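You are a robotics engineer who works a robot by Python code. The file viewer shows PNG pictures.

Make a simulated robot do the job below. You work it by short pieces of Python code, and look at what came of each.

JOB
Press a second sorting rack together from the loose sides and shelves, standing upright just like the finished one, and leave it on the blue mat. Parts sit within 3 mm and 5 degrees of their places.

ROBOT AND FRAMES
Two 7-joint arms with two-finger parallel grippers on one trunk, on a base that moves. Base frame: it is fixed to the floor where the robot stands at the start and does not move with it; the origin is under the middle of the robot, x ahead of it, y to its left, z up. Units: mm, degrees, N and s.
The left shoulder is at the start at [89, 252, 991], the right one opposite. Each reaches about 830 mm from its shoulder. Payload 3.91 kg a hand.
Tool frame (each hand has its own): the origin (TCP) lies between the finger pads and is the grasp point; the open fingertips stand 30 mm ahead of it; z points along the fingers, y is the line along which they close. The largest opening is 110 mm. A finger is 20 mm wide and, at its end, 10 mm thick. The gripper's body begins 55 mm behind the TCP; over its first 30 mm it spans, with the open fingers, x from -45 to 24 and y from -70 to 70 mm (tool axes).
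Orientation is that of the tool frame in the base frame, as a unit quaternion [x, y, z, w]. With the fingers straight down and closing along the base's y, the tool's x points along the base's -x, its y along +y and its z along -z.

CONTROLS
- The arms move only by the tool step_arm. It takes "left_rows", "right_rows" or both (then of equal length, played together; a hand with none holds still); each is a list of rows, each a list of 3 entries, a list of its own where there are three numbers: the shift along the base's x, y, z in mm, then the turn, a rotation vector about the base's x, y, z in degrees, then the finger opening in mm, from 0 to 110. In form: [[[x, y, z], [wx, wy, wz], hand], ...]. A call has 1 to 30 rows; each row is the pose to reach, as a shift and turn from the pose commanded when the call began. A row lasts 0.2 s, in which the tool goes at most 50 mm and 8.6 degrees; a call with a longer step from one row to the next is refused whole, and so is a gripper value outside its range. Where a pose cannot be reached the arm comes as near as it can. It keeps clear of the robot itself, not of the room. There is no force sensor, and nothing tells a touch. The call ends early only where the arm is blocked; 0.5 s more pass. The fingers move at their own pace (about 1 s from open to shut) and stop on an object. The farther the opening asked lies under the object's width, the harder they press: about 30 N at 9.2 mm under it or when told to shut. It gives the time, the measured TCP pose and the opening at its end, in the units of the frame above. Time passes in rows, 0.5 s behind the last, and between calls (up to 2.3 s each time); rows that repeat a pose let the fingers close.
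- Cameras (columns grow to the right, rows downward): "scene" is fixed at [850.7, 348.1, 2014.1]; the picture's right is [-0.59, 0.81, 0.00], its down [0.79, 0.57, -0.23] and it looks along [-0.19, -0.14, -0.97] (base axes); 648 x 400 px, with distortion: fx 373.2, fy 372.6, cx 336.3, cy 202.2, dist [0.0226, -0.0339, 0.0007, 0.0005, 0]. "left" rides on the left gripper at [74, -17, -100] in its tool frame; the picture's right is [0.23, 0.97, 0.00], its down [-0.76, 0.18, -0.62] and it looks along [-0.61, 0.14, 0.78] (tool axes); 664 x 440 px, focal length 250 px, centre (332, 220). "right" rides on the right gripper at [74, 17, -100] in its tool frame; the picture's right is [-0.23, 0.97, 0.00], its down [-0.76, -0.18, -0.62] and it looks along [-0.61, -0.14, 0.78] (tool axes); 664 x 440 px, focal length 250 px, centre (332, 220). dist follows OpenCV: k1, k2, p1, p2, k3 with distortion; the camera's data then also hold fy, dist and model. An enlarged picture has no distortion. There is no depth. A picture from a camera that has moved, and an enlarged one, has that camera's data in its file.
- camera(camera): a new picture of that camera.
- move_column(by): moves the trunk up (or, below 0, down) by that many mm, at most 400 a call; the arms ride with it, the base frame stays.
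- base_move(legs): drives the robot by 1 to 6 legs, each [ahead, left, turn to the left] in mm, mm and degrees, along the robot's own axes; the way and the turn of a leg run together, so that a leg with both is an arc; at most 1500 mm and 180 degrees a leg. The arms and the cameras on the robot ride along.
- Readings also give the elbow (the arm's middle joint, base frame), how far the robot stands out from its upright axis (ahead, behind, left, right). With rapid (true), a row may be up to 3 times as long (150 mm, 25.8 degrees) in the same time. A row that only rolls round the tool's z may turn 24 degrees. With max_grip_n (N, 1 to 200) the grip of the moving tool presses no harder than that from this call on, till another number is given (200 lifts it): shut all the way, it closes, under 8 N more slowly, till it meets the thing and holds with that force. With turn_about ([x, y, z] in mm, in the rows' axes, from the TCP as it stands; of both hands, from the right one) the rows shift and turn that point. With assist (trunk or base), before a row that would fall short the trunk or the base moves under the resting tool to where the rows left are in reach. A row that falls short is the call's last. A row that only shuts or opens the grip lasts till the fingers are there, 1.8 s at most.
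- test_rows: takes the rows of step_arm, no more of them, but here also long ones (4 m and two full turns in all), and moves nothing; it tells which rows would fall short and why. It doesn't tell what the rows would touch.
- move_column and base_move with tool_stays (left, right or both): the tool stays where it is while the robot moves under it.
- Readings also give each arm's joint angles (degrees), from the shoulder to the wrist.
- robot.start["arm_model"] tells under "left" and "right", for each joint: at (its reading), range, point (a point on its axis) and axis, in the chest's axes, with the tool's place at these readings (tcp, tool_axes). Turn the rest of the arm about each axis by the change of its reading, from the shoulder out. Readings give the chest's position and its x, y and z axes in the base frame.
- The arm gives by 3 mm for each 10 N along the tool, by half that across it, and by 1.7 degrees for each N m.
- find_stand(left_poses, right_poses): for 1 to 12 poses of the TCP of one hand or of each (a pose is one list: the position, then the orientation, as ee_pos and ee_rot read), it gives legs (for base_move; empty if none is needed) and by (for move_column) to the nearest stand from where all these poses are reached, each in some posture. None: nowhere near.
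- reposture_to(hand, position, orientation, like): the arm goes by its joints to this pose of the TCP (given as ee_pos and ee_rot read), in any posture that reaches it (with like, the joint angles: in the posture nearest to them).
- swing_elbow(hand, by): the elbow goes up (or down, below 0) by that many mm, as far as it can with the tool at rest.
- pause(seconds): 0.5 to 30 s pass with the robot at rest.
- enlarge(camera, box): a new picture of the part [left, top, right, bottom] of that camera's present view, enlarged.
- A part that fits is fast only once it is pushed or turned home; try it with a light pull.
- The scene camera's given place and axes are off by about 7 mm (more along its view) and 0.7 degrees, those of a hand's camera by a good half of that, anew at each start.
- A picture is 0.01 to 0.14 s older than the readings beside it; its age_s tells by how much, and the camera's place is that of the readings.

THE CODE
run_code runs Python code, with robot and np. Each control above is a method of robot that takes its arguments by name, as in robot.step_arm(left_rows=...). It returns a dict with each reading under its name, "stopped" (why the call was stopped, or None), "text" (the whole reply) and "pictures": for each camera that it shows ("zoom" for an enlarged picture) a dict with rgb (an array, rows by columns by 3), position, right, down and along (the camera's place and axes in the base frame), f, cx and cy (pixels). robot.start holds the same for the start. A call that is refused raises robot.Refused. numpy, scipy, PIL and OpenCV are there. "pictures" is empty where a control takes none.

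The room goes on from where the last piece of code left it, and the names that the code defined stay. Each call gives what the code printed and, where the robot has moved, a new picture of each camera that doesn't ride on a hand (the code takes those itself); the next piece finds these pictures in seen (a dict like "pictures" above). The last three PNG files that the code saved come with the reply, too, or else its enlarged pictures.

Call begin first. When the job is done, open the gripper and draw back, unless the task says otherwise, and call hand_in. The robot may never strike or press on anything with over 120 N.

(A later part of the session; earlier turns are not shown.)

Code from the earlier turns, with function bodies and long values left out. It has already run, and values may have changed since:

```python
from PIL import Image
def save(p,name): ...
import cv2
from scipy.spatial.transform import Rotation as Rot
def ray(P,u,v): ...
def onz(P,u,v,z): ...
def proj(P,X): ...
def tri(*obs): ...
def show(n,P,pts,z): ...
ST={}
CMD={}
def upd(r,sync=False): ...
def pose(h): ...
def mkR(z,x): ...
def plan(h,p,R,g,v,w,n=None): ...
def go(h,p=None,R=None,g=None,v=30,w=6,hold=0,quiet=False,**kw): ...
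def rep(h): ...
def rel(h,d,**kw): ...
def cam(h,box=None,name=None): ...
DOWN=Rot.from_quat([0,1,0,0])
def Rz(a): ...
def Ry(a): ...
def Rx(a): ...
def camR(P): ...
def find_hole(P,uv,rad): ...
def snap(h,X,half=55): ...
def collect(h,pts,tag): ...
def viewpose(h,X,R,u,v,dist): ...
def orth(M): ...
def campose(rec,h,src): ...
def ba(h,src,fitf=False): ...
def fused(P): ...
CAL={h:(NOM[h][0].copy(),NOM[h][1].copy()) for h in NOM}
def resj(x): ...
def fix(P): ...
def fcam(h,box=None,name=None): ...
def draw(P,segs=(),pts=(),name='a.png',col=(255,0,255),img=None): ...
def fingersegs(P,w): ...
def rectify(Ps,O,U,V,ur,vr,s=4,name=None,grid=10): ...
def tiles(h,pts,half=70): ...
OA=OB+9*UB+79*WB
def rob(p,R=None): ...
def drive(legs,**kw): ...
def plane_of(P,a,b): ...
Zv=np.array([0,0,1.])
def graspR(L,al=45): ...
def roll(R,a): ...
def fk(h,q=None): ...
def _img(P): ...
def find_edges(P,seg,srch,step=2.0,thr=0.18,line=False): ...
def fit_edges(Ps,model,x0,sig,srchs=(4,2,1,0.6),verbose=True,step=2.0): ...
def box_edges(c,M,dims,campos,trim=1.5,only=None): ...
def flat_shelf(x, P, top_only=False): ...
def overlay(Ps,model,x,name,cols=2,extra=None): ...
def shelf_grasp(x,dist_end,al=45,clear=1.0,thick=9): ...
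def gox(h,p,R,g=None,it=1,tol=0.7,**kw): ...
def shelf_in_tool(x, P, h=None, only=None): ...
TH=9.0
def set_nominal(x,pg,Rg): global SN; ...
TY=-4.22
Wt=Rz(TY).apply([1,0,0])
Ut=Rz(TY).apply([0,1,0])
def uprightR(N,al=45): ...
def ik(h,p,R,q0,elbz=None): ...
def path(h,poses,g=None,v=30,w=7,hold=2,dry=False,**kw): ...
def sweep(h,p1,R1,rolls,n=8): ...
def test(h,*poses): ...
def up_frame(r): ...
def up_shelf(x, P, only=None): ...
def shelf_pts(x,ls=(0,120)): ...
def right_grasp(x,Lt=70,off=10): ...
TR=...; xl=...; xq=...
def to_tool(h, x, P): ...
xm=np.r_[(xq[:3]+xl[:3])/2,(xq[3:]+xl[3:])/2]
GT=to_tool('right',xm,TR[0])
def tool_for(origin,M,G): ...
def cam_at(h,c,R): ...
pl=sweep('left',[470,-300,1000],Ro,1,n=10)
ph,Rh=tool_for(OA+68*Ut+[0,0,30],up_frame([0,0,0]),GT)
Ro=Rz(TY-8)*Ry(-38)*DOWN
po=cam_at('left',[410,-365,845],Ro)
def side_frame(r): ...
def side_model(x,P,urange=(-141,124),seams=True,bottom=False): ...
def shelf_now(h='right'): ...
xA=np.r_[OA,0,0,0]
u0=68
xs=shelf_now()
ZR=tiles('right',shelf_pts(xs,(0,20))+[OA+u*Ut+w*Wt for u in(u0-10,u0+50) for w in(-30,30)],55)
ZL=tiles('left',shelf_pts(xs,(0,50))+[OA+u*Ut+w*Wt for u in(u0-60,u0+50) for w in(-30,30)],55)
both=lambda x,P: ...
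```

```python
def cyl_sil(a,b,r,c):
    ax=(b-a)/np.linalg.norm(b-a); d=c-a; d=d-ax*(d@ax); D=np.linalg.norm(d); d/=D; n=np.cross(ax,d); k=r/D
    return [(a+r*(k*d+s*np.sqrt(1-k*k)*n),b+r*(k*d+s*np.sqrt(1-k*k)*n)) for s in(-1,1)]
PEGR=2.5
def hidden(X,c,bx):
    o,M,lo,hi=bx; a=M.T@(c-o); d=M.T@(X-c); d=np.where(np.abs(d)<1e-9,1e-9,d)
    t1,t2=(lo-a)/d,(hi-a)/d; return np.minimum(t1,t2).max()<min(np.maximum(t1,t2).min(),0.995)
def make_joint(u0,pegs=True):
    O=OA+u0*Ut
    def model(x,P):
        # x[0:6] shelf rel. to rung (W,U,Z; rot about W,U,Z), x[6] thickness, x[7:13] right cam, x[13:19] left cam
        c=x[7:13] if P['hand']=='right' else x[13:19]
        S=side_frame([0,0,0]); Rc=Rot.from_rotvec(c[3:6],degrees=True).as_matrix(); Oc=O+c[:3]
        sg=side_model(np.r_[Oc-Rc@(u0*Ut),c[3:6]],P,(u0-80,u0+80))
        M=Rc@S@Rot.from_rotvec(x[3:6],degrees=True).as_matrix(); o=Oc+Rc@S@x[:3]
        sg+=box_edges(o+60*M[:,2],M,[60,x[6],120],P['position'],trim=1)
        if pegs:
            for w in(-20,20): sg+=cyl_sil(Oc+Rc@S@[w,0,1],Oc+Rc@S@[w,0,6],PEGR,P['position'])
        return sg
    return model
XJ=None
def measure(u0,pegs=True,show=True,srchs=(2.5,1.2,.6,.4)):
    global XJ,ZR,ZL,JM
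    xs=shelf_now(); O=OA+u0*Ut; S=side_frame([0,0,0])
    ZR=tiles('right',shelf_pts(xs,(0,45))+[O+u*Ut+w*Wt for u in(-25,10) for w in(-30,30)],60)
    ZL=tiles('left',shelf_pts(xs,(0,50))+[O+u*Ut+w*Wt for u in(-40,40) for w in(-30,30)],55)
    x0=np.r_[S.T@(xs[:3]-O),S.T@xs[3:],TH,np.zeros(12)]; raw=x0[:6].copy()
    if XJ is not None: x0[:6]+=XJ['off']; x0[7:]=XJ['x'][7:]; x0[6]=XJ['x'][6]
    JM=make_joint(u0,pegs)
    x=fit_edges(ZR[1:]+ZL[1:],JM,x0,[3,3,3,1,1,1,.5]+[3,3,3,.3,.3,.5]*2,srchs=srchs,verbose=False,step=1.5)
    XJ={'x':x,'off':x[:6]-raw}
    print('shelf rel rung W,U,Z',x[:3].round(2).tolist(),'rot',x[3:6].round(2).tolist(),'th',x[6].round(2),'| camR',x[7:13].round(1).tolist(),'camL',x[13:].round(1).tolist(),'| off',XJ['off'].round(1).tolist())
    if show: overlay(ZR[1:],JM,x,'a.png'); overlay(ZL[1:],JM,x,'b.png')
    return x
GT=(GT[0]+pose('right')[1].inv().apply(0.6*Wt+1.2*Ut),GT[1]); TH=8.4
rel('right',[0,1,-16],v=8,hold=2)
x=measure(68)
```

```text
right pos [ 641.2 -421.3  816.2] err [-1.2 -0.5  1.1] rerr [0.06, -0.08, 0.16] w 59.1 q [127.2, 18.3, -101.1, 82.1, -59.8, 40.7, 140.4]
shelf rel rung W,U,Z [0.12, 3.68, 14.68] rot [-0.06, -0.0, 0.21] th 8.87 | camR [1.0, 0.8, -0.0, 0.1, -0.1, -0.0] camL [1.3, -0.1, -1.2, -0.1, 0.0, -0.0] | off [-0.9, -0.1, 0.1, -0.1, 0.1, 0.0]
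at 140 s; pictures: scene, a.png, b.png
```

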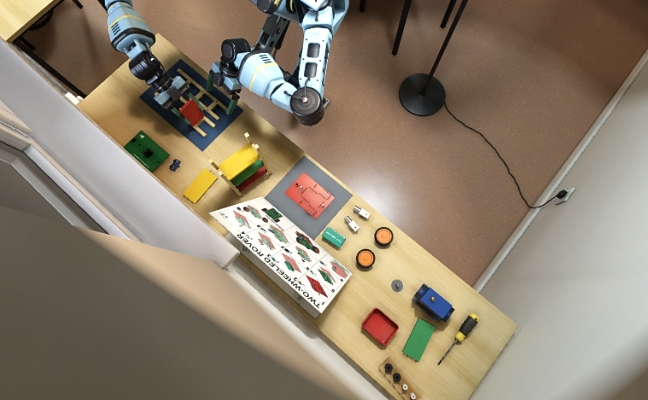

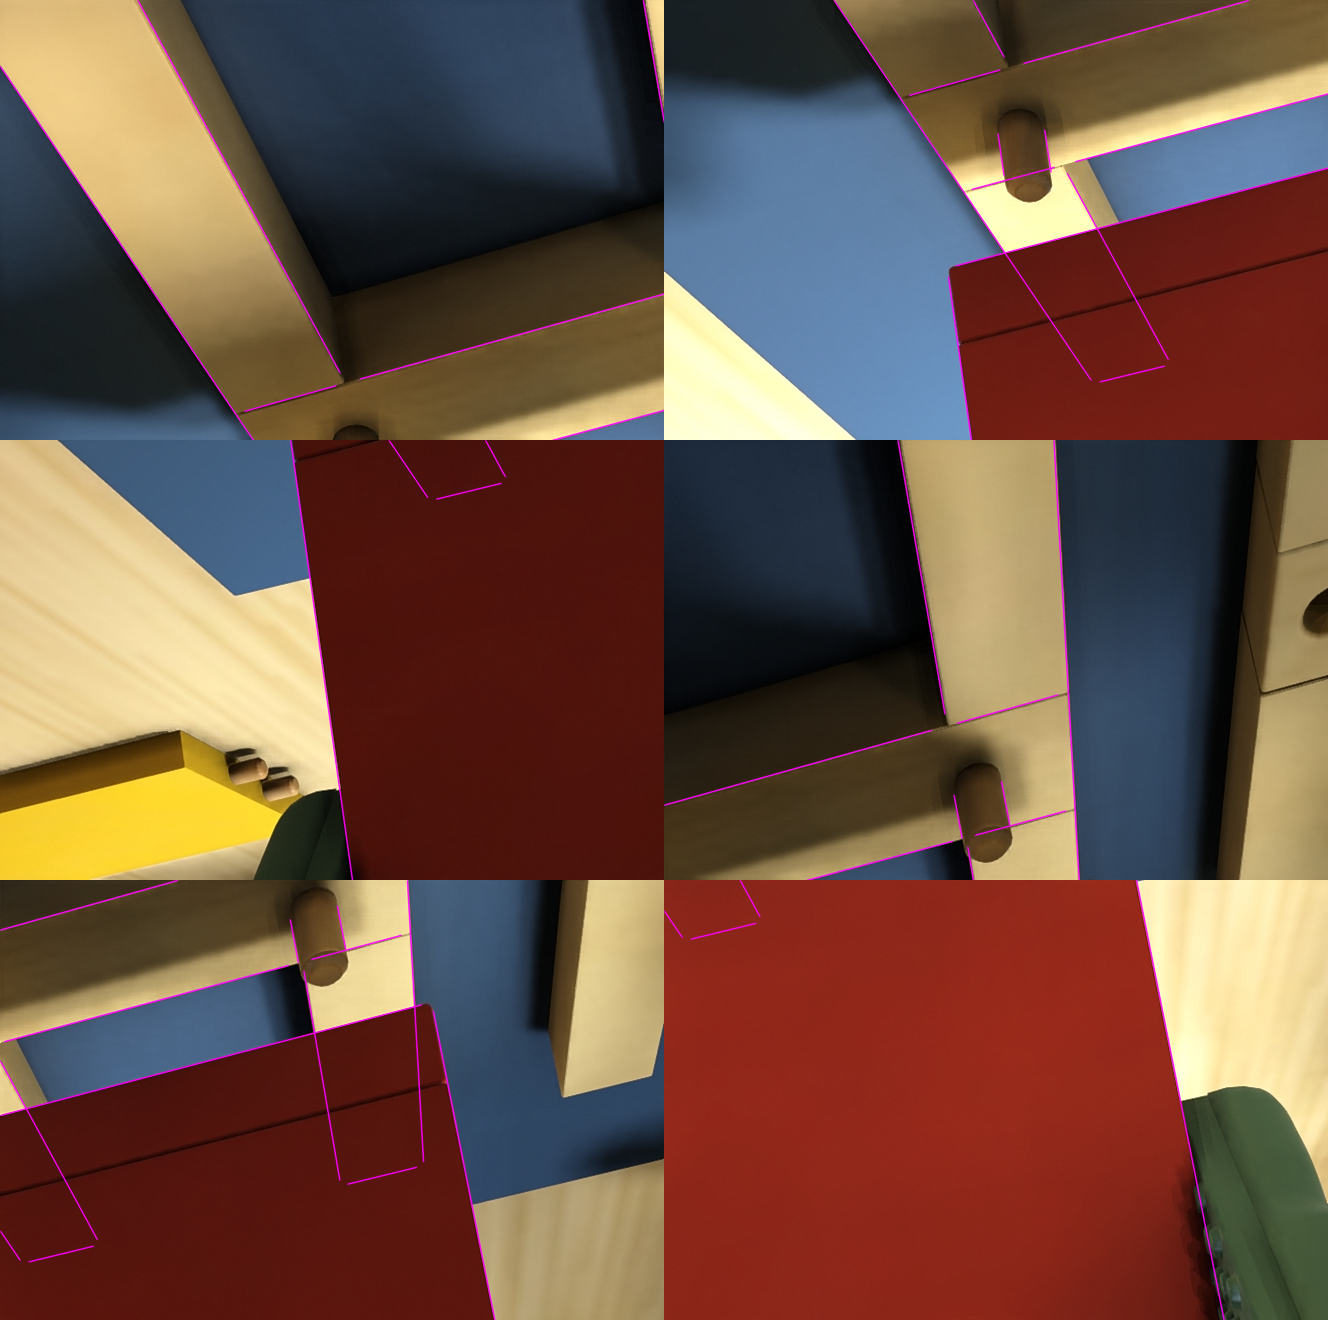

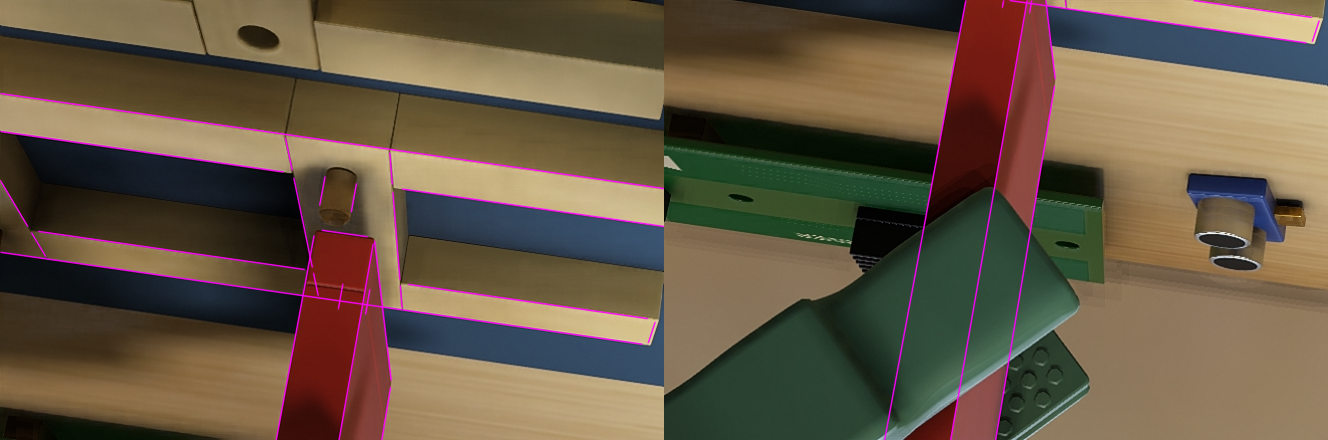

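```python
TH=9.0
def servo(x,z,rot=True,gain=1.0,v=3,h='right'):
    S=side_frame([0,0,0]); d=S@np.array([-x[0]*gain,-x[1]*gain,z-x[2]])
    dR=Rot.from_rotvec(-S@x[3:6],degrees=True) if rot else Rot.identity()
    p,R=CMD[h]; o=p+R.apply(GT[0])
    return go(h,o+d+dR.apply(p-o),dR*R,v=v,hold=2)
servo(x,10.5)
x=measure(68,show=False)
if np.abs(x[:2]).max()>0.2:
    servo(x,10.0,rot=False); x=measure(68,show=False)
overlay(ZR[1:],JM,x,'a.png'); overlay(ZL[1:],JM,x,'b.png')
```

```text
right pos [ 640.8 -424.9  811.8] err [-1.1 -0.3  0.9] rerr [-0.08, -0.11, -0.17] w 59.1 q [127.1, 18.9, -101.5, 82.6, -60.2, 40.0, 140.7]
shelf rel rung W,U,Z [0.56, -0.13, 10.87] rot [-0.08, -0.02, -0.28] th 8.86 | camR [0.5, 0.3, -0.4, 0.1, -0.1, -0.1] camL [1.3, -0.1, -1.2, -0.1, 0.0, -0.0] | off [-0.5, -0.2, 0.7, -0.1, 0.1, 0.1]
right pos [ 641.4 -423.6  810.5] err [0.  0.8 0.5] rerr [-0.08, -0.11, -0.17] w 59.1 q [127.0, 18.9, -101.5, 82.6, -60.2, 40.0, 140.6]
shelf rel rung W,U,Z [0.57, -0.11, 9.71] rot [-0.05, 0.02, -0.27] th 8.86 | camR [1.4, 1.3, -0.3, 0.1, -0.2, 0.0] camL [1.2, -0.0, -1.2, -0.1, 0.0, -0.0] | off [-1.0, -1.5, 0.9, -0.0, 0.1, 0.1]
at 141 s; pictures: scene, a.png, b.png
```

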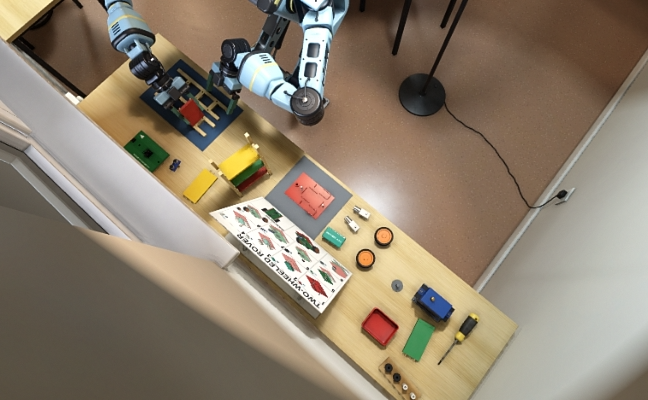

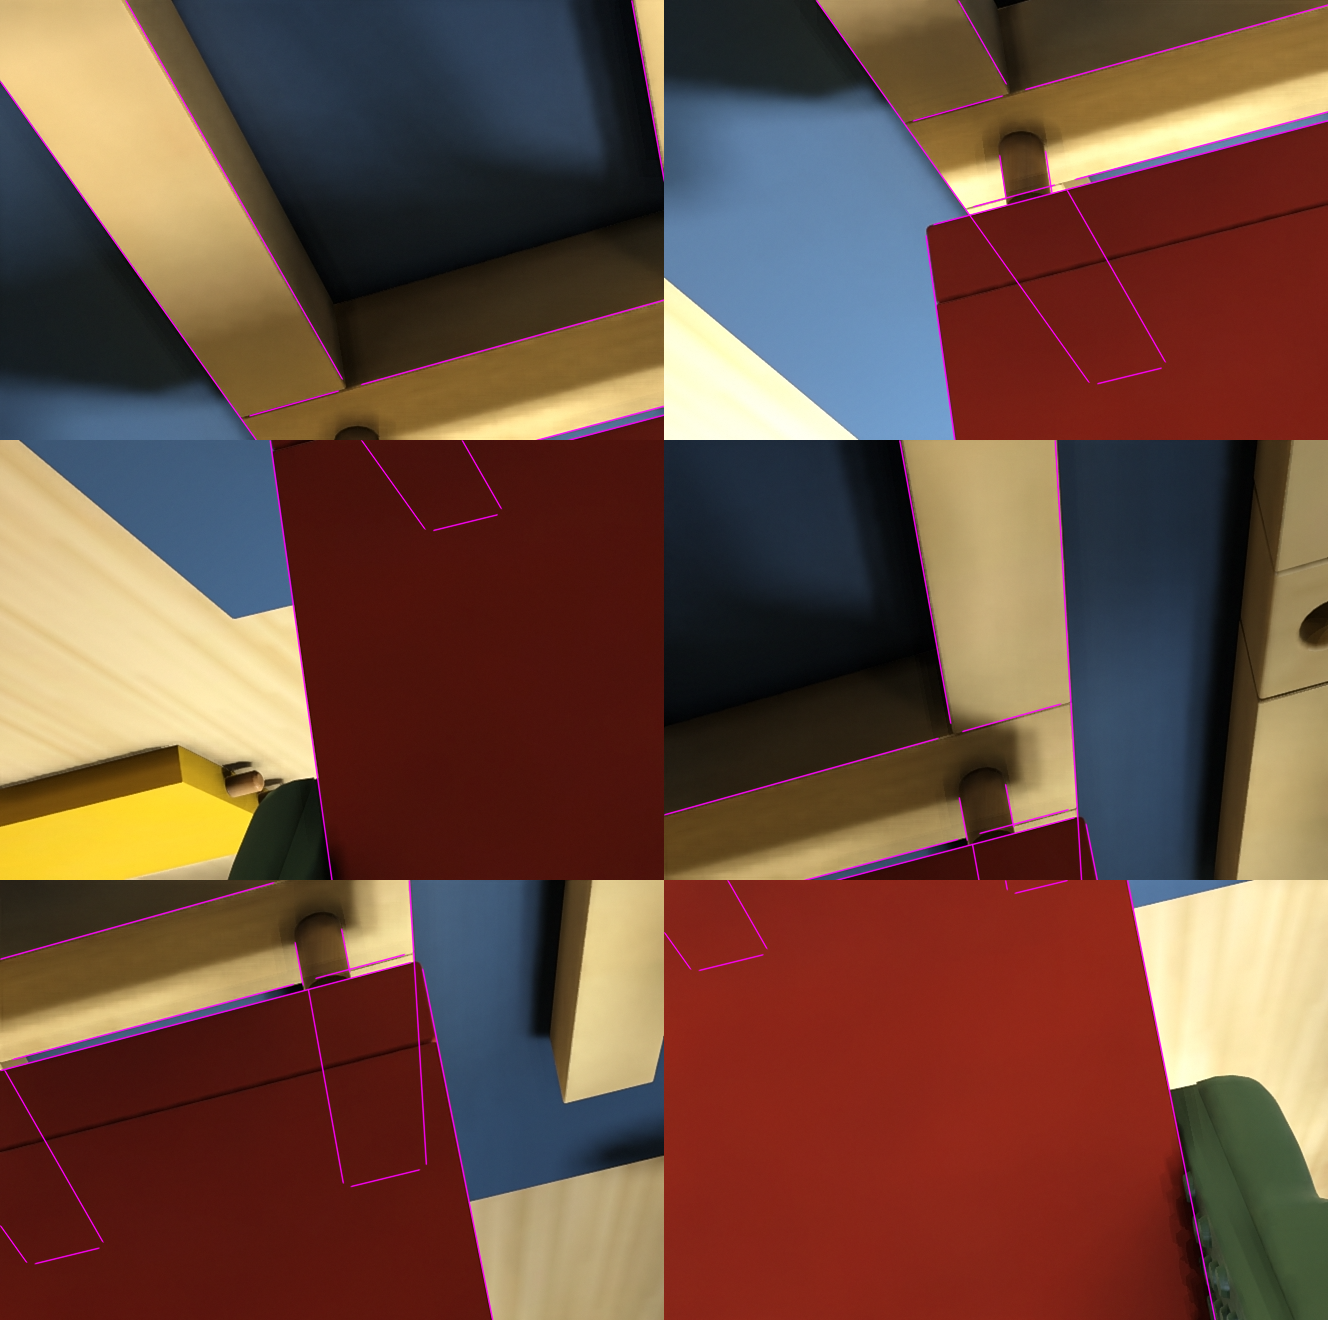

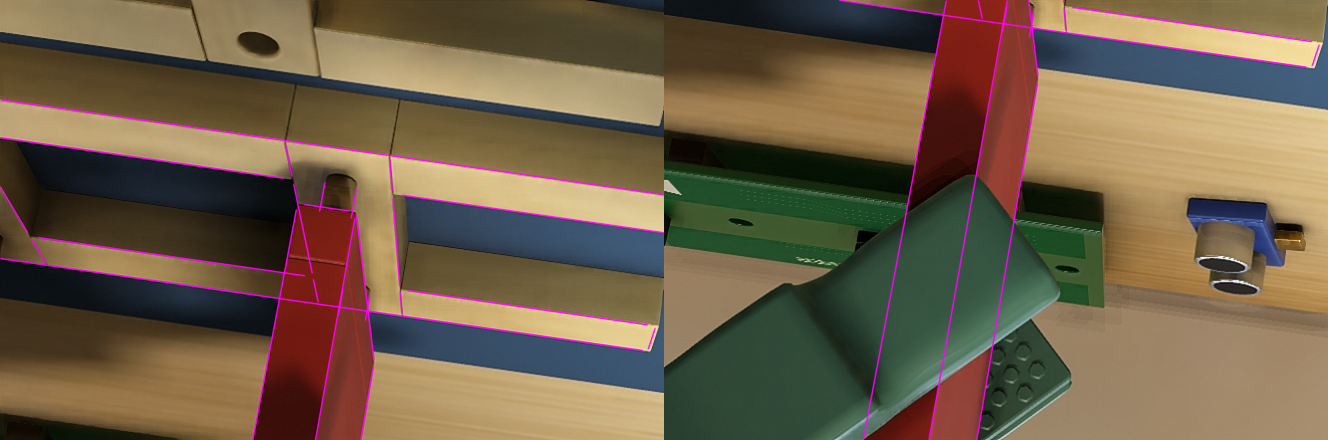

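```python
for i in range(3):
    if np.abs(x[:2]).max()<0.25: break
    servo(x,x[2],rot=False); x=measure(68,show=False)
if np.abs(x[:2]).max()<0.35:
    servo(x,6.5,rot=False,gain=0.5,v=1.5); x=measure(68,show=False)
def crop(name='a.png'):
    O=OA+U0*Ut
    a=fix(snap('left',O-25*Wt+[0,0,4],55)); b=fix(snap('right',O+[0,0,3],90))
    Image.fromarray(np.hstack([a['rgb'][::-1,::-1],b['rgb'][::-1,::-1]])).save(name)
U0=68; crop()
```

```text
right pos [ 640.5 -424.2  811. ] err [-0.3  0.   1. ] rerr [-0.16, -0.1, 0.01] w 59.1 q [127.1, 19.0, -101.7, 83.0, -60.4, 39.7, 140.9]
shelf rel rung W,U,Z [-0.81, 0.06, 9.59] rot [-0.07, 0.03, -0.27] th 8.85 | camR [1.2, 0.7, -0.1, 0.0, -0.2, 0.1] camL [1.2, -0.2, -1.1, -0.1, 0.0, -0.0] | off [-1.5, -0.6, 0.2, 0.0, 0.1, -0.1]
right pos [ 641.7 -424.9  810.7] err [ 0.1 -0.5  0.7] rerr [-0.08, -0.11, -0.17] w 59.1 q [127.0, 19.0, -101.6, 82.8, -60.3, 39.9, 140.7]
shelf rel rung W,U,Z [-0.13, -0.77, 9.6] rot [-0.07, 0.02, -0.28] th 8.86 | camR [1.8, 0.8, -0.3, 0.0, -0.2, -0.0] camL [1.2, -0.0, -1.2, -0.0, 0.0, -0.0] | off [-2.1, -0.9, 0.5, -0.1, 0.1, 0.1]
right pos [ 640.6 -422.5  809.9] err [-1.2  1.1 -0.1] rerr [-0.16, -0.1, 0.01] w 59.1 q [127.0, 18.8, -101.6, 82.6, -60.3, 39.9, 140.7]
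shelf rel rung W,U,Z [-0.07, 0.61, 9.33] rot [-0.1, 0.01, -0.27] th 8.85 | camR [0.9, 1.6, -1.1, 0.1, -0.2, 0.1] camL [1.2, 0.0, -1.2, -0.0, 0.0, -0.0] | off [-0.7, -1.7, 1.1, -0.0, 0.1, -0.1]
at 143 s; pictures: scene, a.png
```

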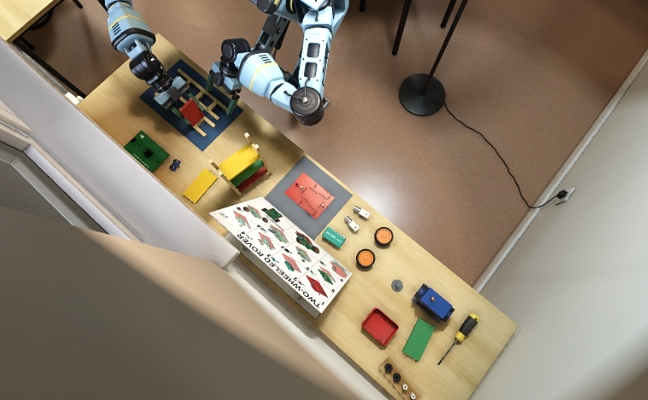

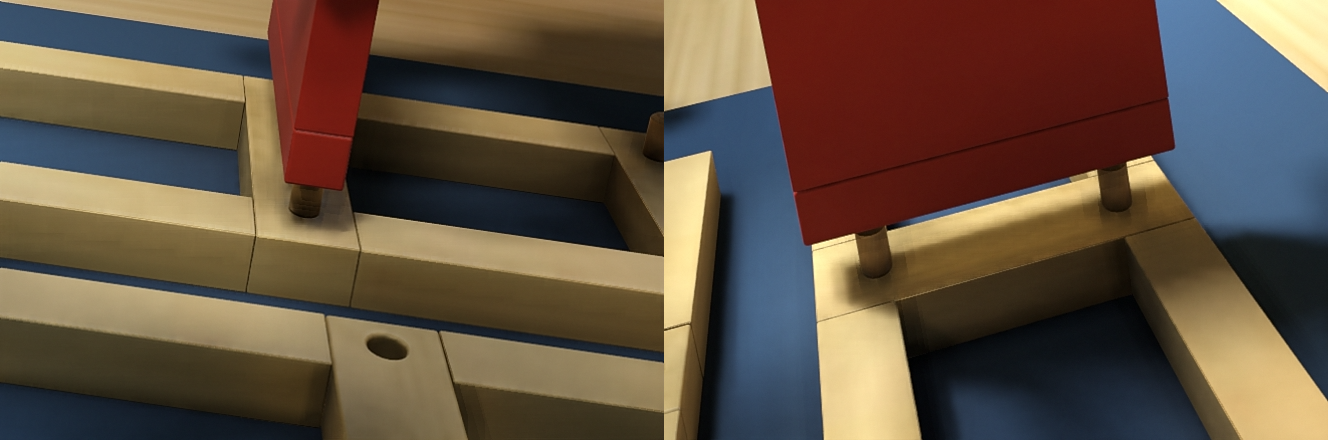

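```python
for i in range(4):
    z0=x[2]; servo(x,x[2]-1.3,rot=False,gain=0.5,v=1); x=measure(68,pegs=False,show=False)
crop()
```

```text
right pos [ 641.  -423.5  808.6] err [-0.8  0.4 -0.1] rerr [-0.16, -0.1, 0.01] w 59.1 q [126.8, 18.8, -101.6, 82.5, -60.3, 39.9, 140.5]
shelf rel rung W,U,Z [0.65, 0.05, 8.28] rot [-0.01, 0.08, -0.29] th 8.91 | camR [0.6, 1.4, -1.0, -0.8, -0.3, -0.1] camL [1.3, -0.0, -1.2, -0.1, 0.0, -0.0] | off [-0.5, -1.3, 1.3, 0.1, 0.2, -0.1]
right pos [ 641.7 -424.1  809.3] err [ 0.2 -0.2  1.9] rerr [-0.08, -0.02, 0.04] w 59.1 q [126.7, 18.8, -101.6, 82.5, -60.3, 39.9, 140.4]
shelf rel rung W,U,Z [0.43, 0.01, 7.68] rot [0.01, 0.24, -0.28] th 8.89 | camR [1.7, 0.9, 0.3, -0.3, -0.4, 0.1] camL [1.2, -0.1, -1.2, -0.1, 0.0, -0.0] | off [-1.3, -0.9, 0.0, 0.0, 0.3, -0.1]
right pos [ 641.1 -423.4  806. ] err [-0.2  0.5 -0.1] rerr [-0.16, -0.1, 0.01] w 59.1 q [126.6, 18.8, -101.8, 82.6, -60.5, 39.5, 140.6]
shelf rel rung W,U,Z [-0.25, 0.25, 4.99] rot [-0.06, 0.11, -0.22] th 8.87 | camR [1.3, 1.6, -0.3, -0.3, -0.2, -0.0] camL [1.4, 0.1, -1.1, -0.0, 0.0, -0.1] | off [-1.5, -1.2, 0.6, 0.0, 0.2, -0.0]
right pos [ 642.5 -424.8  805.9] err [ 1.1 -0.8  1.1] rerr [-0.09, -0.17, -0.02] w 59.1 q [126.4, 18.8, -101.7, 82.4, -60.4, 39.6, 140.3]
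shelf rel rung W,U,Z [0.34, -0.26, 4.15] rot [-0.03, 0.08, -0.21] th 8.86 | camR [2.3, 0.7, -0.0, -0.2, -0.3, -0.0] camL [1.2, 0.3, -1.1, -0.0, 0.0, -0.1] | off [-2.5, -0.5, -0.1, -0.0, 0.3, 0.0]
at 147 s; pictures: scene, a.png
```

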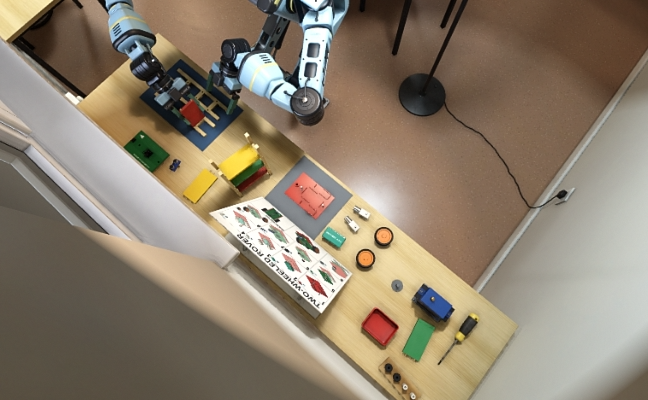

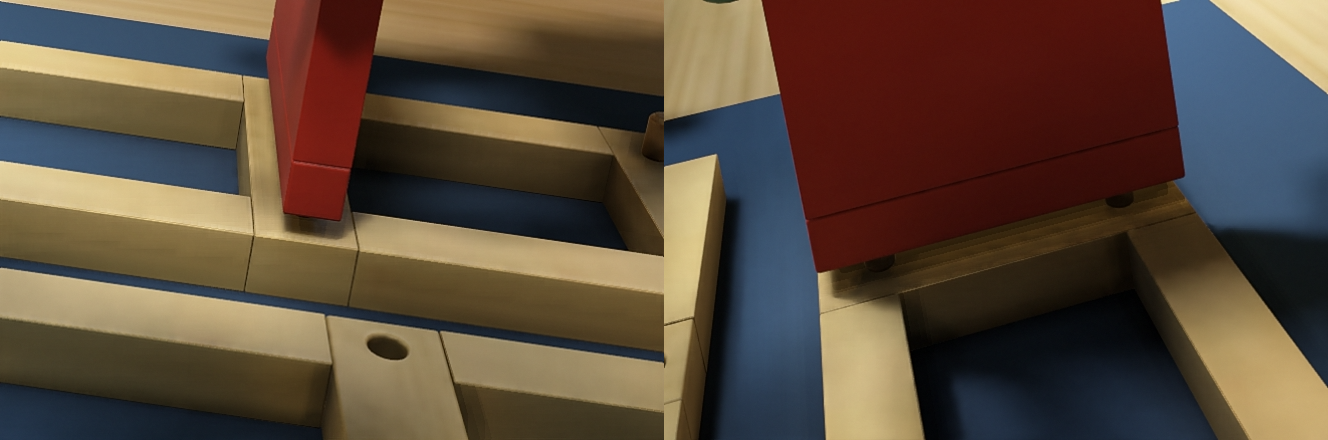

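```python
zc0=CMD['right'][0][2]-x[2]
for i in range(4):
    rel('right',[0,0,-2],v=1,hold=2); x=measure(68,pegs=False,show=False,srchs=(2,1,.5)); print('   overshoot',round(zc0-CMD['right'][0][2]+x[2],1))
crop()
```

```text
right pos [ 640.3 -424.7  801.4] err [-1.1 -0.7 -1.4] rerr [-0.09, -0.17, -0.02] w 59.1 q [126.2, 18.7, -101.8, 82.3, -60.6, 39.4, 140.2]
shelf rel rung W,U,Z [0.56, -0.34, 1.06] rot [-0.17, -0.15, -0.26] th 8.88 | camR [0.1, 2.6, -1.1, 9.5, -0.1, 0.9] camL [1.2, 0.1, -1.1, -0.0, 0.0, -0.1] | off [-0.0, -0.6, 1.3, -0.2, 0.0, -0.0]
   overshoot -1.1
right pos [ 641.3 -423.9  801.5] err [-0.1  0.1  0.7] rerr [-0.09, -0.17, -0.02] w 59.1 q [126.1, 18.7, -101.8, 82.3, -60.6, 39.4, 140.1]
shelf rel rung W,U,Z [0.73, -0.22, 0.25] rot [-0.1, -0.15, -0.21] th 8.9 | camR [1.0, 6.7, -3.4, 7.6, -0.1, 0.7] camL [1.3, 0.1, -1.1, -0.0, 0.0, -0.1] | off [-0.8, -1.3, 0.4, -0.1, 0.0, 0.0]
   overshoot 0.1
right pos [ 641.4 -424.   801.4] err [-0.   0.   2.6] rerr [0.1, -0.0, -0.04] w 59.1 q [125.9, 18.7, -101.7, 82.2, -60.5, 39.4, 139.9]
shelf rel rung W,U,Z [0.7, -0.21, 0.19] rot [0.01, -0.06, -0.21] th 8.9 | camR [0.4, 7.4, -3.4, 7.5, -0.1, 0.6] camL [1.3, 0.1, -1.1, -0.0, 0.0, -0.1] | off [-0.7, -1.4, 0.4, -0.2, -0.1, 0.0]
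   overshoot 2.0
right pos [ 641.1 -424.2  801.4] err [-0.3 -0.2  4.6] rerr [0.02, -0.16, -0.28] w 59.1 q [125.9, 18.9, -101.8, 82.5, -60.7, 39.0, 140.1]
shelf rel rung W,U,Z [0.7, -0.27, 0.23] rot [0.17, -0.23, -0.34] th 8.89 | camR [0.7, 7.3, -3.6, 7.5, -0.1, 0.5] camL [1.2, 0.2, -1.1, -0.0, 0.0, -0.1] | off [-0.7, -1.2, 0.5, 0.1, -0.1, 0.2]
   overshoot 4.1
at 151 s; pictures: scene, a.png
```

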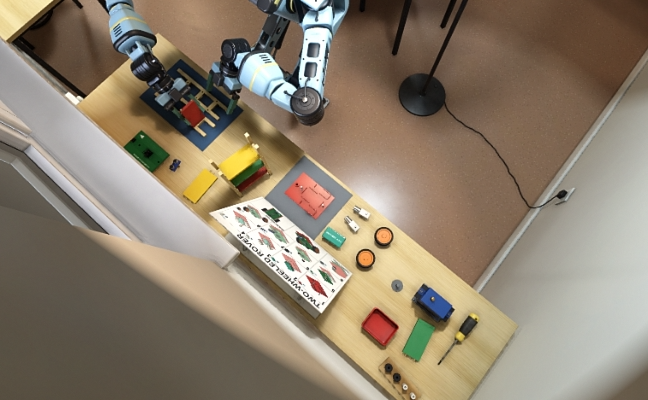

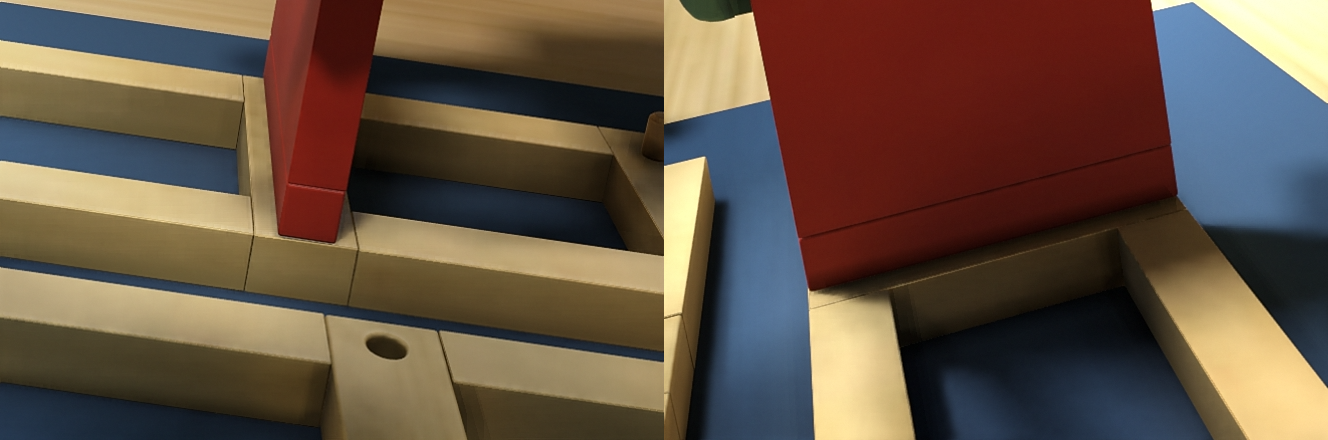

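```python
def clipseg(sg,c,boxes,n=12):
    if sg is None: return None
    a,b=sg[0],sg[1]; t=(np.arange(n)+.5)/n
    vis=np.array([not any(hidden(a+(b-a)*k,c,bx) for bx in boxes) for k in t])
    return vis,t
_fe=find_edges
OCC=[]
def find_edges(P,seg,srch,**kw):
    e=_fe(P,seg,srch,**kw)
    if OCC and len(seg)>2:
        a,b=np.array(seg[0]),np.array(seg[1])
        e=[o for o in e if not any(hidden(a+(b-a)*o[0],P['position'],bx) for bx in OCC)]
    return e
def measure(u0,pegs=True,show=False,srchs=(2.5,1.2,.6,.4),others=()):
    global XJ,ZR,ZL,JM,OCC
    xs=shelf_now(); O=OA+u0*Ut; S=side_frame([0,0,0])
    ZR=tiles('right',shelf_pts(xs,(0,45))+[O+u*Ut+w*Wt for u in(-28,10) for w in(-30,30)],60)
    ZL=tiles('left',shelf_pts(xs,(0,50))+[O+u*Ut+w*Wt for u in(-40,40) for w in(-30,30)],55)
    x0=np.r_[S.T@(xs[:3]-O),S.T@xs[3:],8.88,np.zeros(12)]; raw=x0[:6].copy()
    if XJ is not None: x0[:3]+=XJ['off'][:3]; x0[7:10]=XJ['x'][7:10]; x0[13:16]=XJ['x'][13:16]
    OCC=[(O+S@x0[:3]+x0[13:16],S,np.array([-32,-6.5,-1.5]),np.array([32,6.5,122]))]+[(OA+u*Ut+x0[13:16],S,np.array([-32,-6.5,-1.5]),np.array([32,6.5,122])) for u in others]
    JM=make_joint(u0,pegs)
    x=fit_edges(ZR[1:]+ZL[1:],JM,x0,[3,3,3,1,1,1,.1]+[2,2,2,.1,.1,.3]*2,srchs=srchs,verbose=False,step=1.5)
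    OCC=[]
    XJ={'x':x,'off':x[:6]-raw}
    print('shelf rel rung W,U,Z',x[:3].round(2).tolist(),'rot',x[3:6].round(2).tolist(),'| camR',x[7:13].round(1).tolist(),'camL',x[13:].round(1).tolist(),'| off',XJ['off'].round(1).tolist())
    if show: overlay(ZR[1:],JM,x,'a.png'); overlay(ZL[1:],JM,x,'b.png')
    return x
XJ['x'][7:13]=[1.3,1.2,-0.4,0,0,0]
rel('right',[0,0,-3],v=1,hold=3); x=measure(68,pegs=False)
rel('right',[0,0,7],v=2,hold=2); x=measure(68,pegs=False)
rel('right',[0,0,4],v=1,hold=2); crop('a.png')
P=fcam('left',[100,90,400,220],'b.png')
```

```text
right pos [ 641.2 -424.1  801.3] err [-0.2 -0.1  7.5] rerr [0.02, -0.16, -0.28] w 59.1 q [125.8, 18.8, -101.7, 82.2, -60.5, 39.3, 139.9]
shelf rel rung W,U,Z [0.16, -0.16, 0.28] rot [0.14, -0.01, -0.28] | camR [1.3, 1.6, -0.5, -0.2, -0.2, -0.2] camL [0.6, -0.3, -0.3, -0.1, -0.0, -0.2] | off [-1.3, -1.2, 0.6, 0.0, 0.1, 0.2]
right pos [ 641.1 -423.7  801.5] err [-0.3  0.3  0.7] rerr [-0.27, -0.14, -0.1] w 59.1 q [126.1, 18.7, -101.9, 82.3, -60.7, 39.3, 140.2]
shelf rel rung W,U,Z [0.13, -0.09, 0.34] rot [-0.13, -0.1, -0.23] | camR [1.3, 1.4, -0.3, -0.3, -0.1, -0.2] camL [0.4, -0.3, -0.1, -0.1, -0.0, -0.1] | off [-1.2, -1.2, 0.5, 0.1, 0.1, 0.1]
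right pos [ 640.7 -424.1  805.4] err [-0.7 -0.1  0.6] rerr [-0.16, -0.1, 0.01] w 59.1 q [126.4, 18.8, -101.8, 82.5, -60.5, 39.5, 140.5]
at 155 s; pictures: scene, a.png, b.png
```

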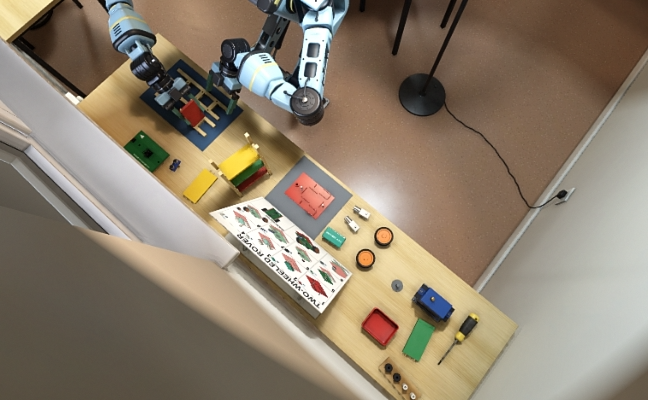

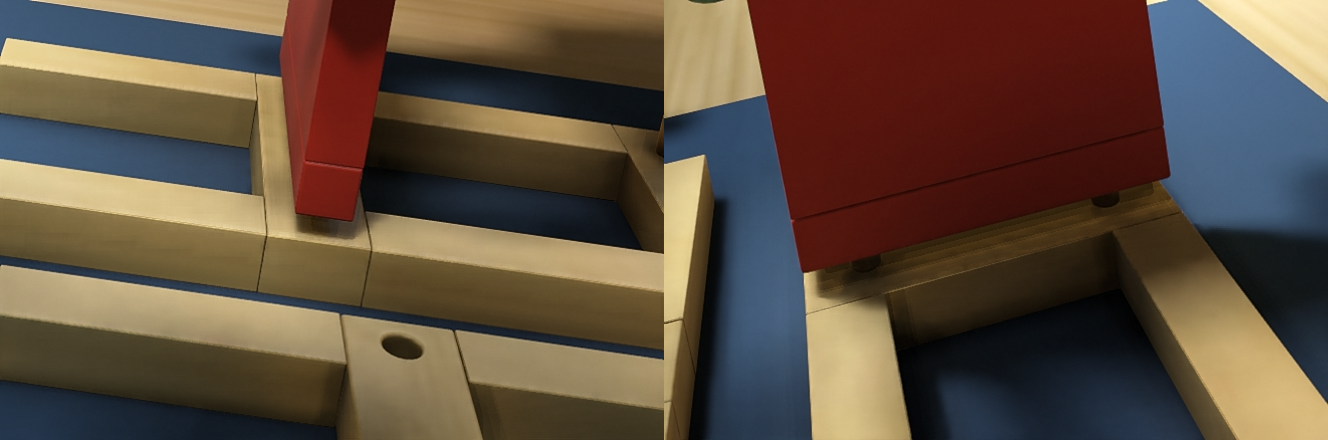

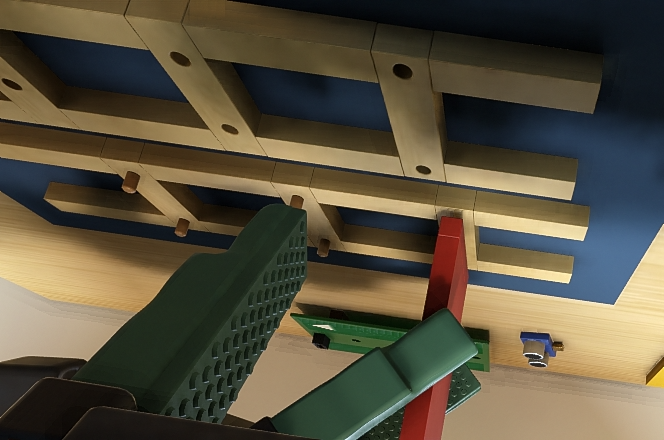

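```python
def give(h): return pose(h)[0]-fk(h)[0][-1]
g0=give('right'); print('free',g0,ST['chest position'])
rel('right',[0,0,-4],v=1,hold=2); print(give('right')-g0,ST['chest position'])
for d in(6,3,3,2):
    rel('right',[0,0,-d],v=1.5,hold=3); print('  give',give('right')-g0,ST['chest position']); x=measure(68,pegs=False,srchs=(2,1,.5))
crop('a.png')
```

```text
free [-0.   0.5  0.3] [130.9, -461.5, 1012.8]
right pos [ 640.5 -423.9  801.6] err [-0.9  0.1  0.8] rerr [-0.16, -0.1, 0.01] w 59.1 q [126.1, 18.7, -101.8, 82.3, -60.6, 39.3, 140.2]
[-0.7 -0.3 -1.7] [130.9, -461.5, 1012.9]
right pos [ 640.5 -424.2  801.5] err [-0.9 -0.2  6.7] rerr [0.17, -0.14, 0.08] w 59.1 q [125.8, 18.8, -101.7, 82.2, -60.5, 39.2, 139.9]
  give [-0.3  0.7  1.6] [129.9, -462.2, 1010.7]
shelf rel rung W,U,Z [0.26, -0.21, 0.26] rot [0.19, 0.03, -0.4] | camR [0.6, 1.8, -0.2, -0.1, -0.2, 0.2] camL [-0.2, 0.3, -0.2, -0.1, 0.0, 0.0] | off [-0.4, -1.3, 0.4, -0.0, 0.2, -0.3]
right pos [ 640.5 -424.3  801.5] err [-0.9 -0.3  9.7] rerr [0.27, -0.19, -0.02] w 59.1 q [125.7, 18.8, -101.6, 82.2, -60.4, 39.2, 139.7]
  give [0.4 0.1 1.4] [129.5, -462.2, 1010.7]
shelf rel rung W,U,Z [0.27, -0.17, 0.3] rot [0.33, -0.01, -0.43] | camR [0.4, 1.6, -0.2, -0.2, -0.2, 0.1] camL [0.7, 0.5, -0.4, -0.1, -0.0, 0.0] | off [-0.5, -1.2, 0.4, -0.0, 0.2, -0.2]
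right pos [ 640.6 -424.3  801.4] err [-0.8 -0.3 12.6] rerr [0.46, -0.16, -0.1] w 59.1 q [125.5, 18.9, -101.5, 82.2, -60.4, 39.0, 139.6]
  give [ 0.6  0.2 -0.4] [129.0, -462.1, 1012.7]
shelf rel rung W,U,Z [0.31, -0.13, 0.26] rot [0.33, -0.05, -0.46] | camR [0.6, 1.5, -0.2, -0.2, -0.1, 0.0] camL [0.8, 0.5, -0.4, -0.1, -0.0, 0.0] | off [-0.5, -1.4, 0.4, -0.2, 0.1, -0.2]
right pos [ 640.7 -424.   801.1] err [-0.7  0.  14.3] rerr [0.71, -0.28, -0.05] w 59.1 q [125.3, 18.9, -101.4, 82.1, -60.4, 38.9, 139.4]
  give [ 0.5  0.4 -0. ] [128.8, -462.1, 1012.7]
shelf rel rung W,U,Z [0.33, -0.11, 0.26] rot [0.1, -0.01, -0.46] | camR [0.4, 1.5, -0.3, -0.2, -0.1, 0.0] camL [0.8, 0.5, -0.5, -0.1, 0.0, -0.0] | off [-0.7, -2.0, 0.7, -0.7, 0.2, -0.2]
at 161 s; pictures: scene, a.png
```

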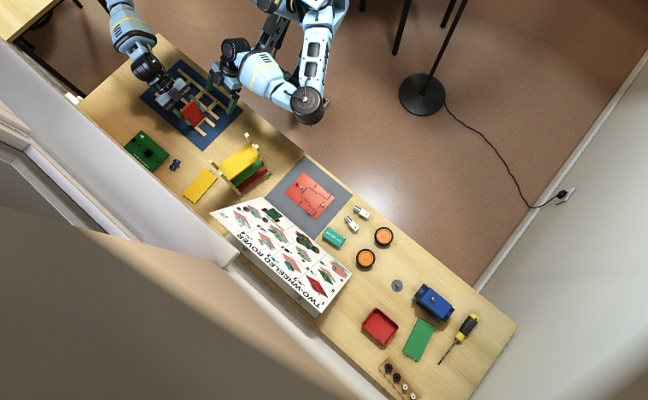

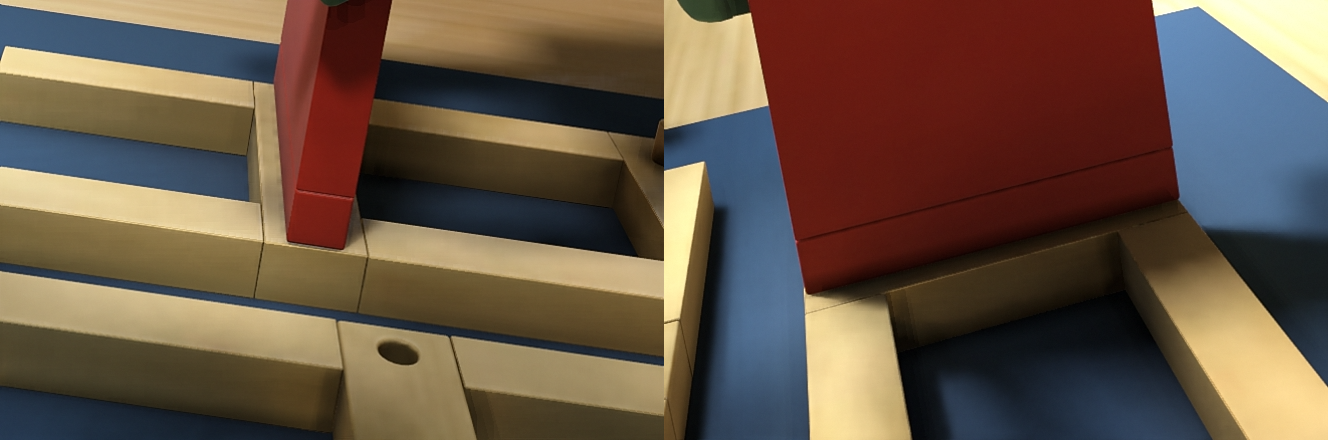

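```python
rel('right',[0,0,14],v=3,hold=2); x=measure(68,pegs=False,srchs=(2,1,.5))
rel('right',[0,0,3.5],v=1,hold=2); crop('a.png')
P=fcam('left',[100,90,400,220],'b.png')
```

```text
right pos [ 640.2 -423.8  801.3] err [-1.2  0.2  0.5] rerr [0.09, -0.3, -0.16] w 59.1 q [126.0, 18.8, -101.8, 82.6, -60.8, 39.0, 140.2]
shelf rel rung W,U,Z [0.07, -0.27, 0.31] rot [-0.58, 0.01, -0.38] | camR [0.6, 1.2, -0.2, -0.1, -0.2, -0.1] camL [-0.8, 0.4, -0.2, -0.1, 0.0, -0.1] | off [-0.5, -1.6, 0.6, -0.8, 0.3, -0.0]
right pos [ 641.  -423.3  805. ] err [-0.4  0.7  0.7] rerr [-0.09, -0.17, -0.02] w 59.1 q [126.4, 18.8, -101.8, 82.7, -60.7, 39.4, 140.6]
at 164 s; pictures: scene, a.png, b.png
```

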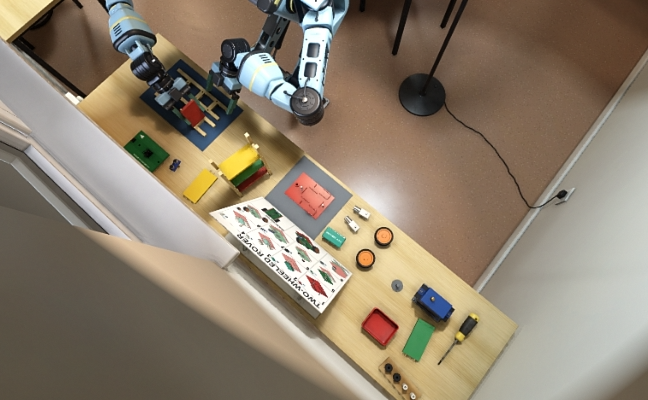

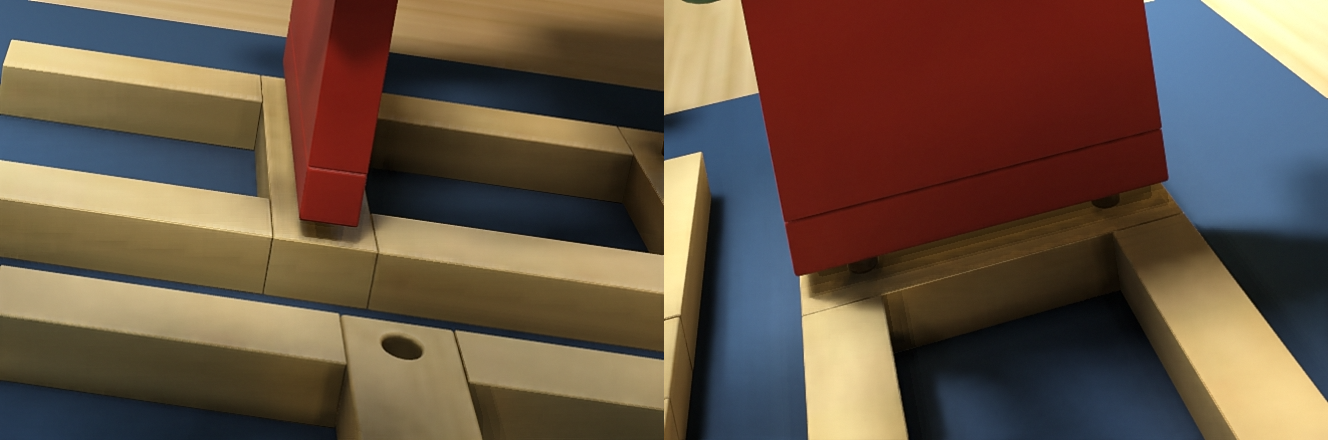

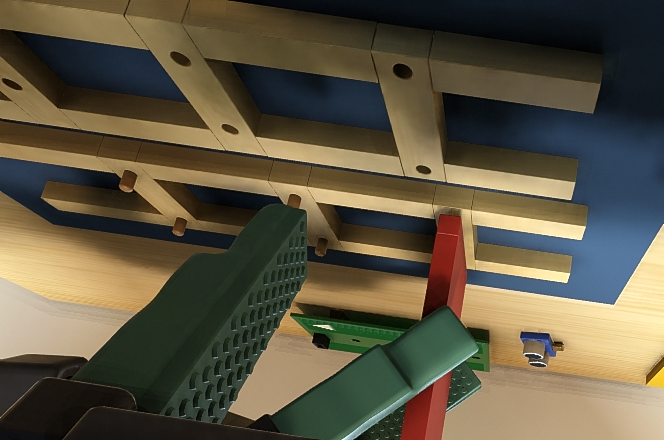

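```python
rel('right',[0,0,-4.5],v=1.5,hold=2)
a=fcam('left',[484,205,594,278]); b=fcam('left',[554,215,664,288]); c=fcam('left',[520,290,664,385]); d=fix(snap('left',OA+68*Ut-30*Wt,55))
Image.fromarray(np.vstack([np.hstack([a['rgb'][::-1,::-1],b['rgb'][::-1,::-1]]),np.hstack([c['rgb'][::-1,::-1],d['rgb'][::-1,::-1]])])).save('a.png')
```

```text
right pos [ 640.8 -425.2  801.1] err [-0.6 -1.2  1.3] rerr [-0.09, -0.17, -0.02] w 59.1 q [126.1, 18.8, -101.9, 82.5, -60.8, 39.2, 140.3]
at 165 s; pictures: scene, a.png
```

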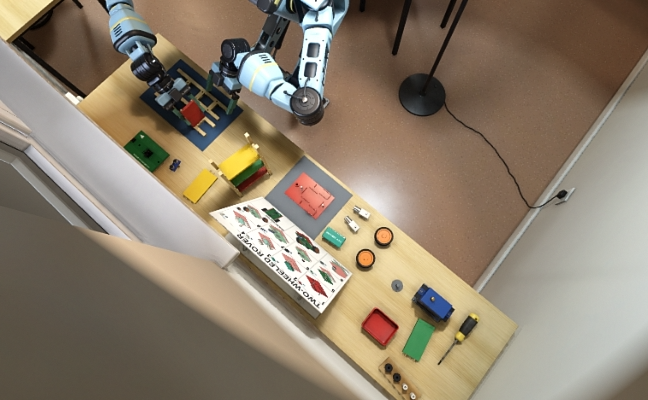

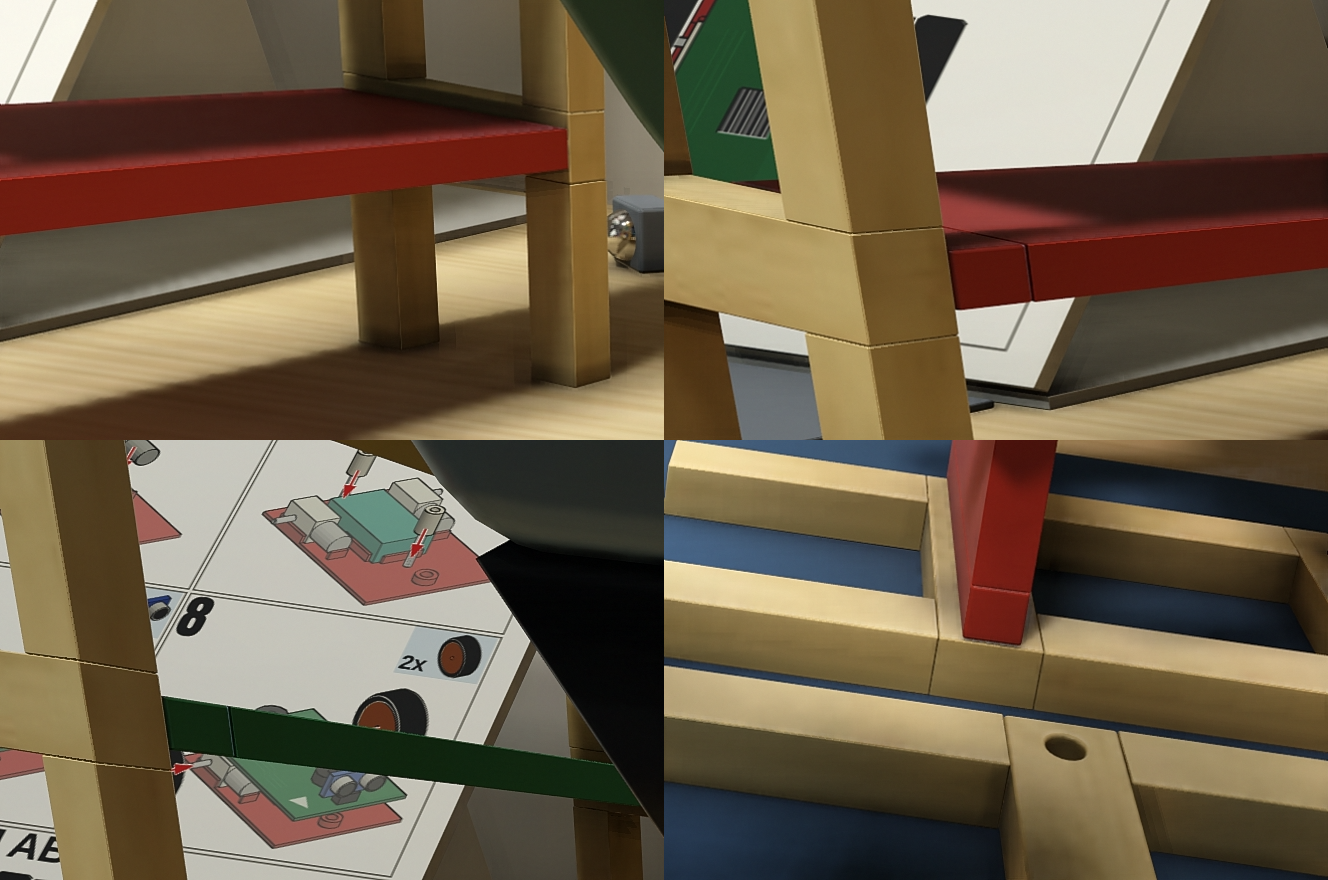

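```python
def big(P,box,k=4):
    im=P['rgb'][::-1,::-1][box[1]:box[3],box[0]:box[2]]; im=(255*(im/255.)**0.7).astype(np.uint8)
    return cv2.resize(im,None,fx=k,fy=k,interpolation=cv2.INTER_CUBIC)
Image.fromarray(np.hstack([big(a,[500,80,620,220]),big(b,[230,200,350,340]),big(d,[270,90,390,230])])).save('a.png')
```

```text
at 165 s; pictures: a.png
```

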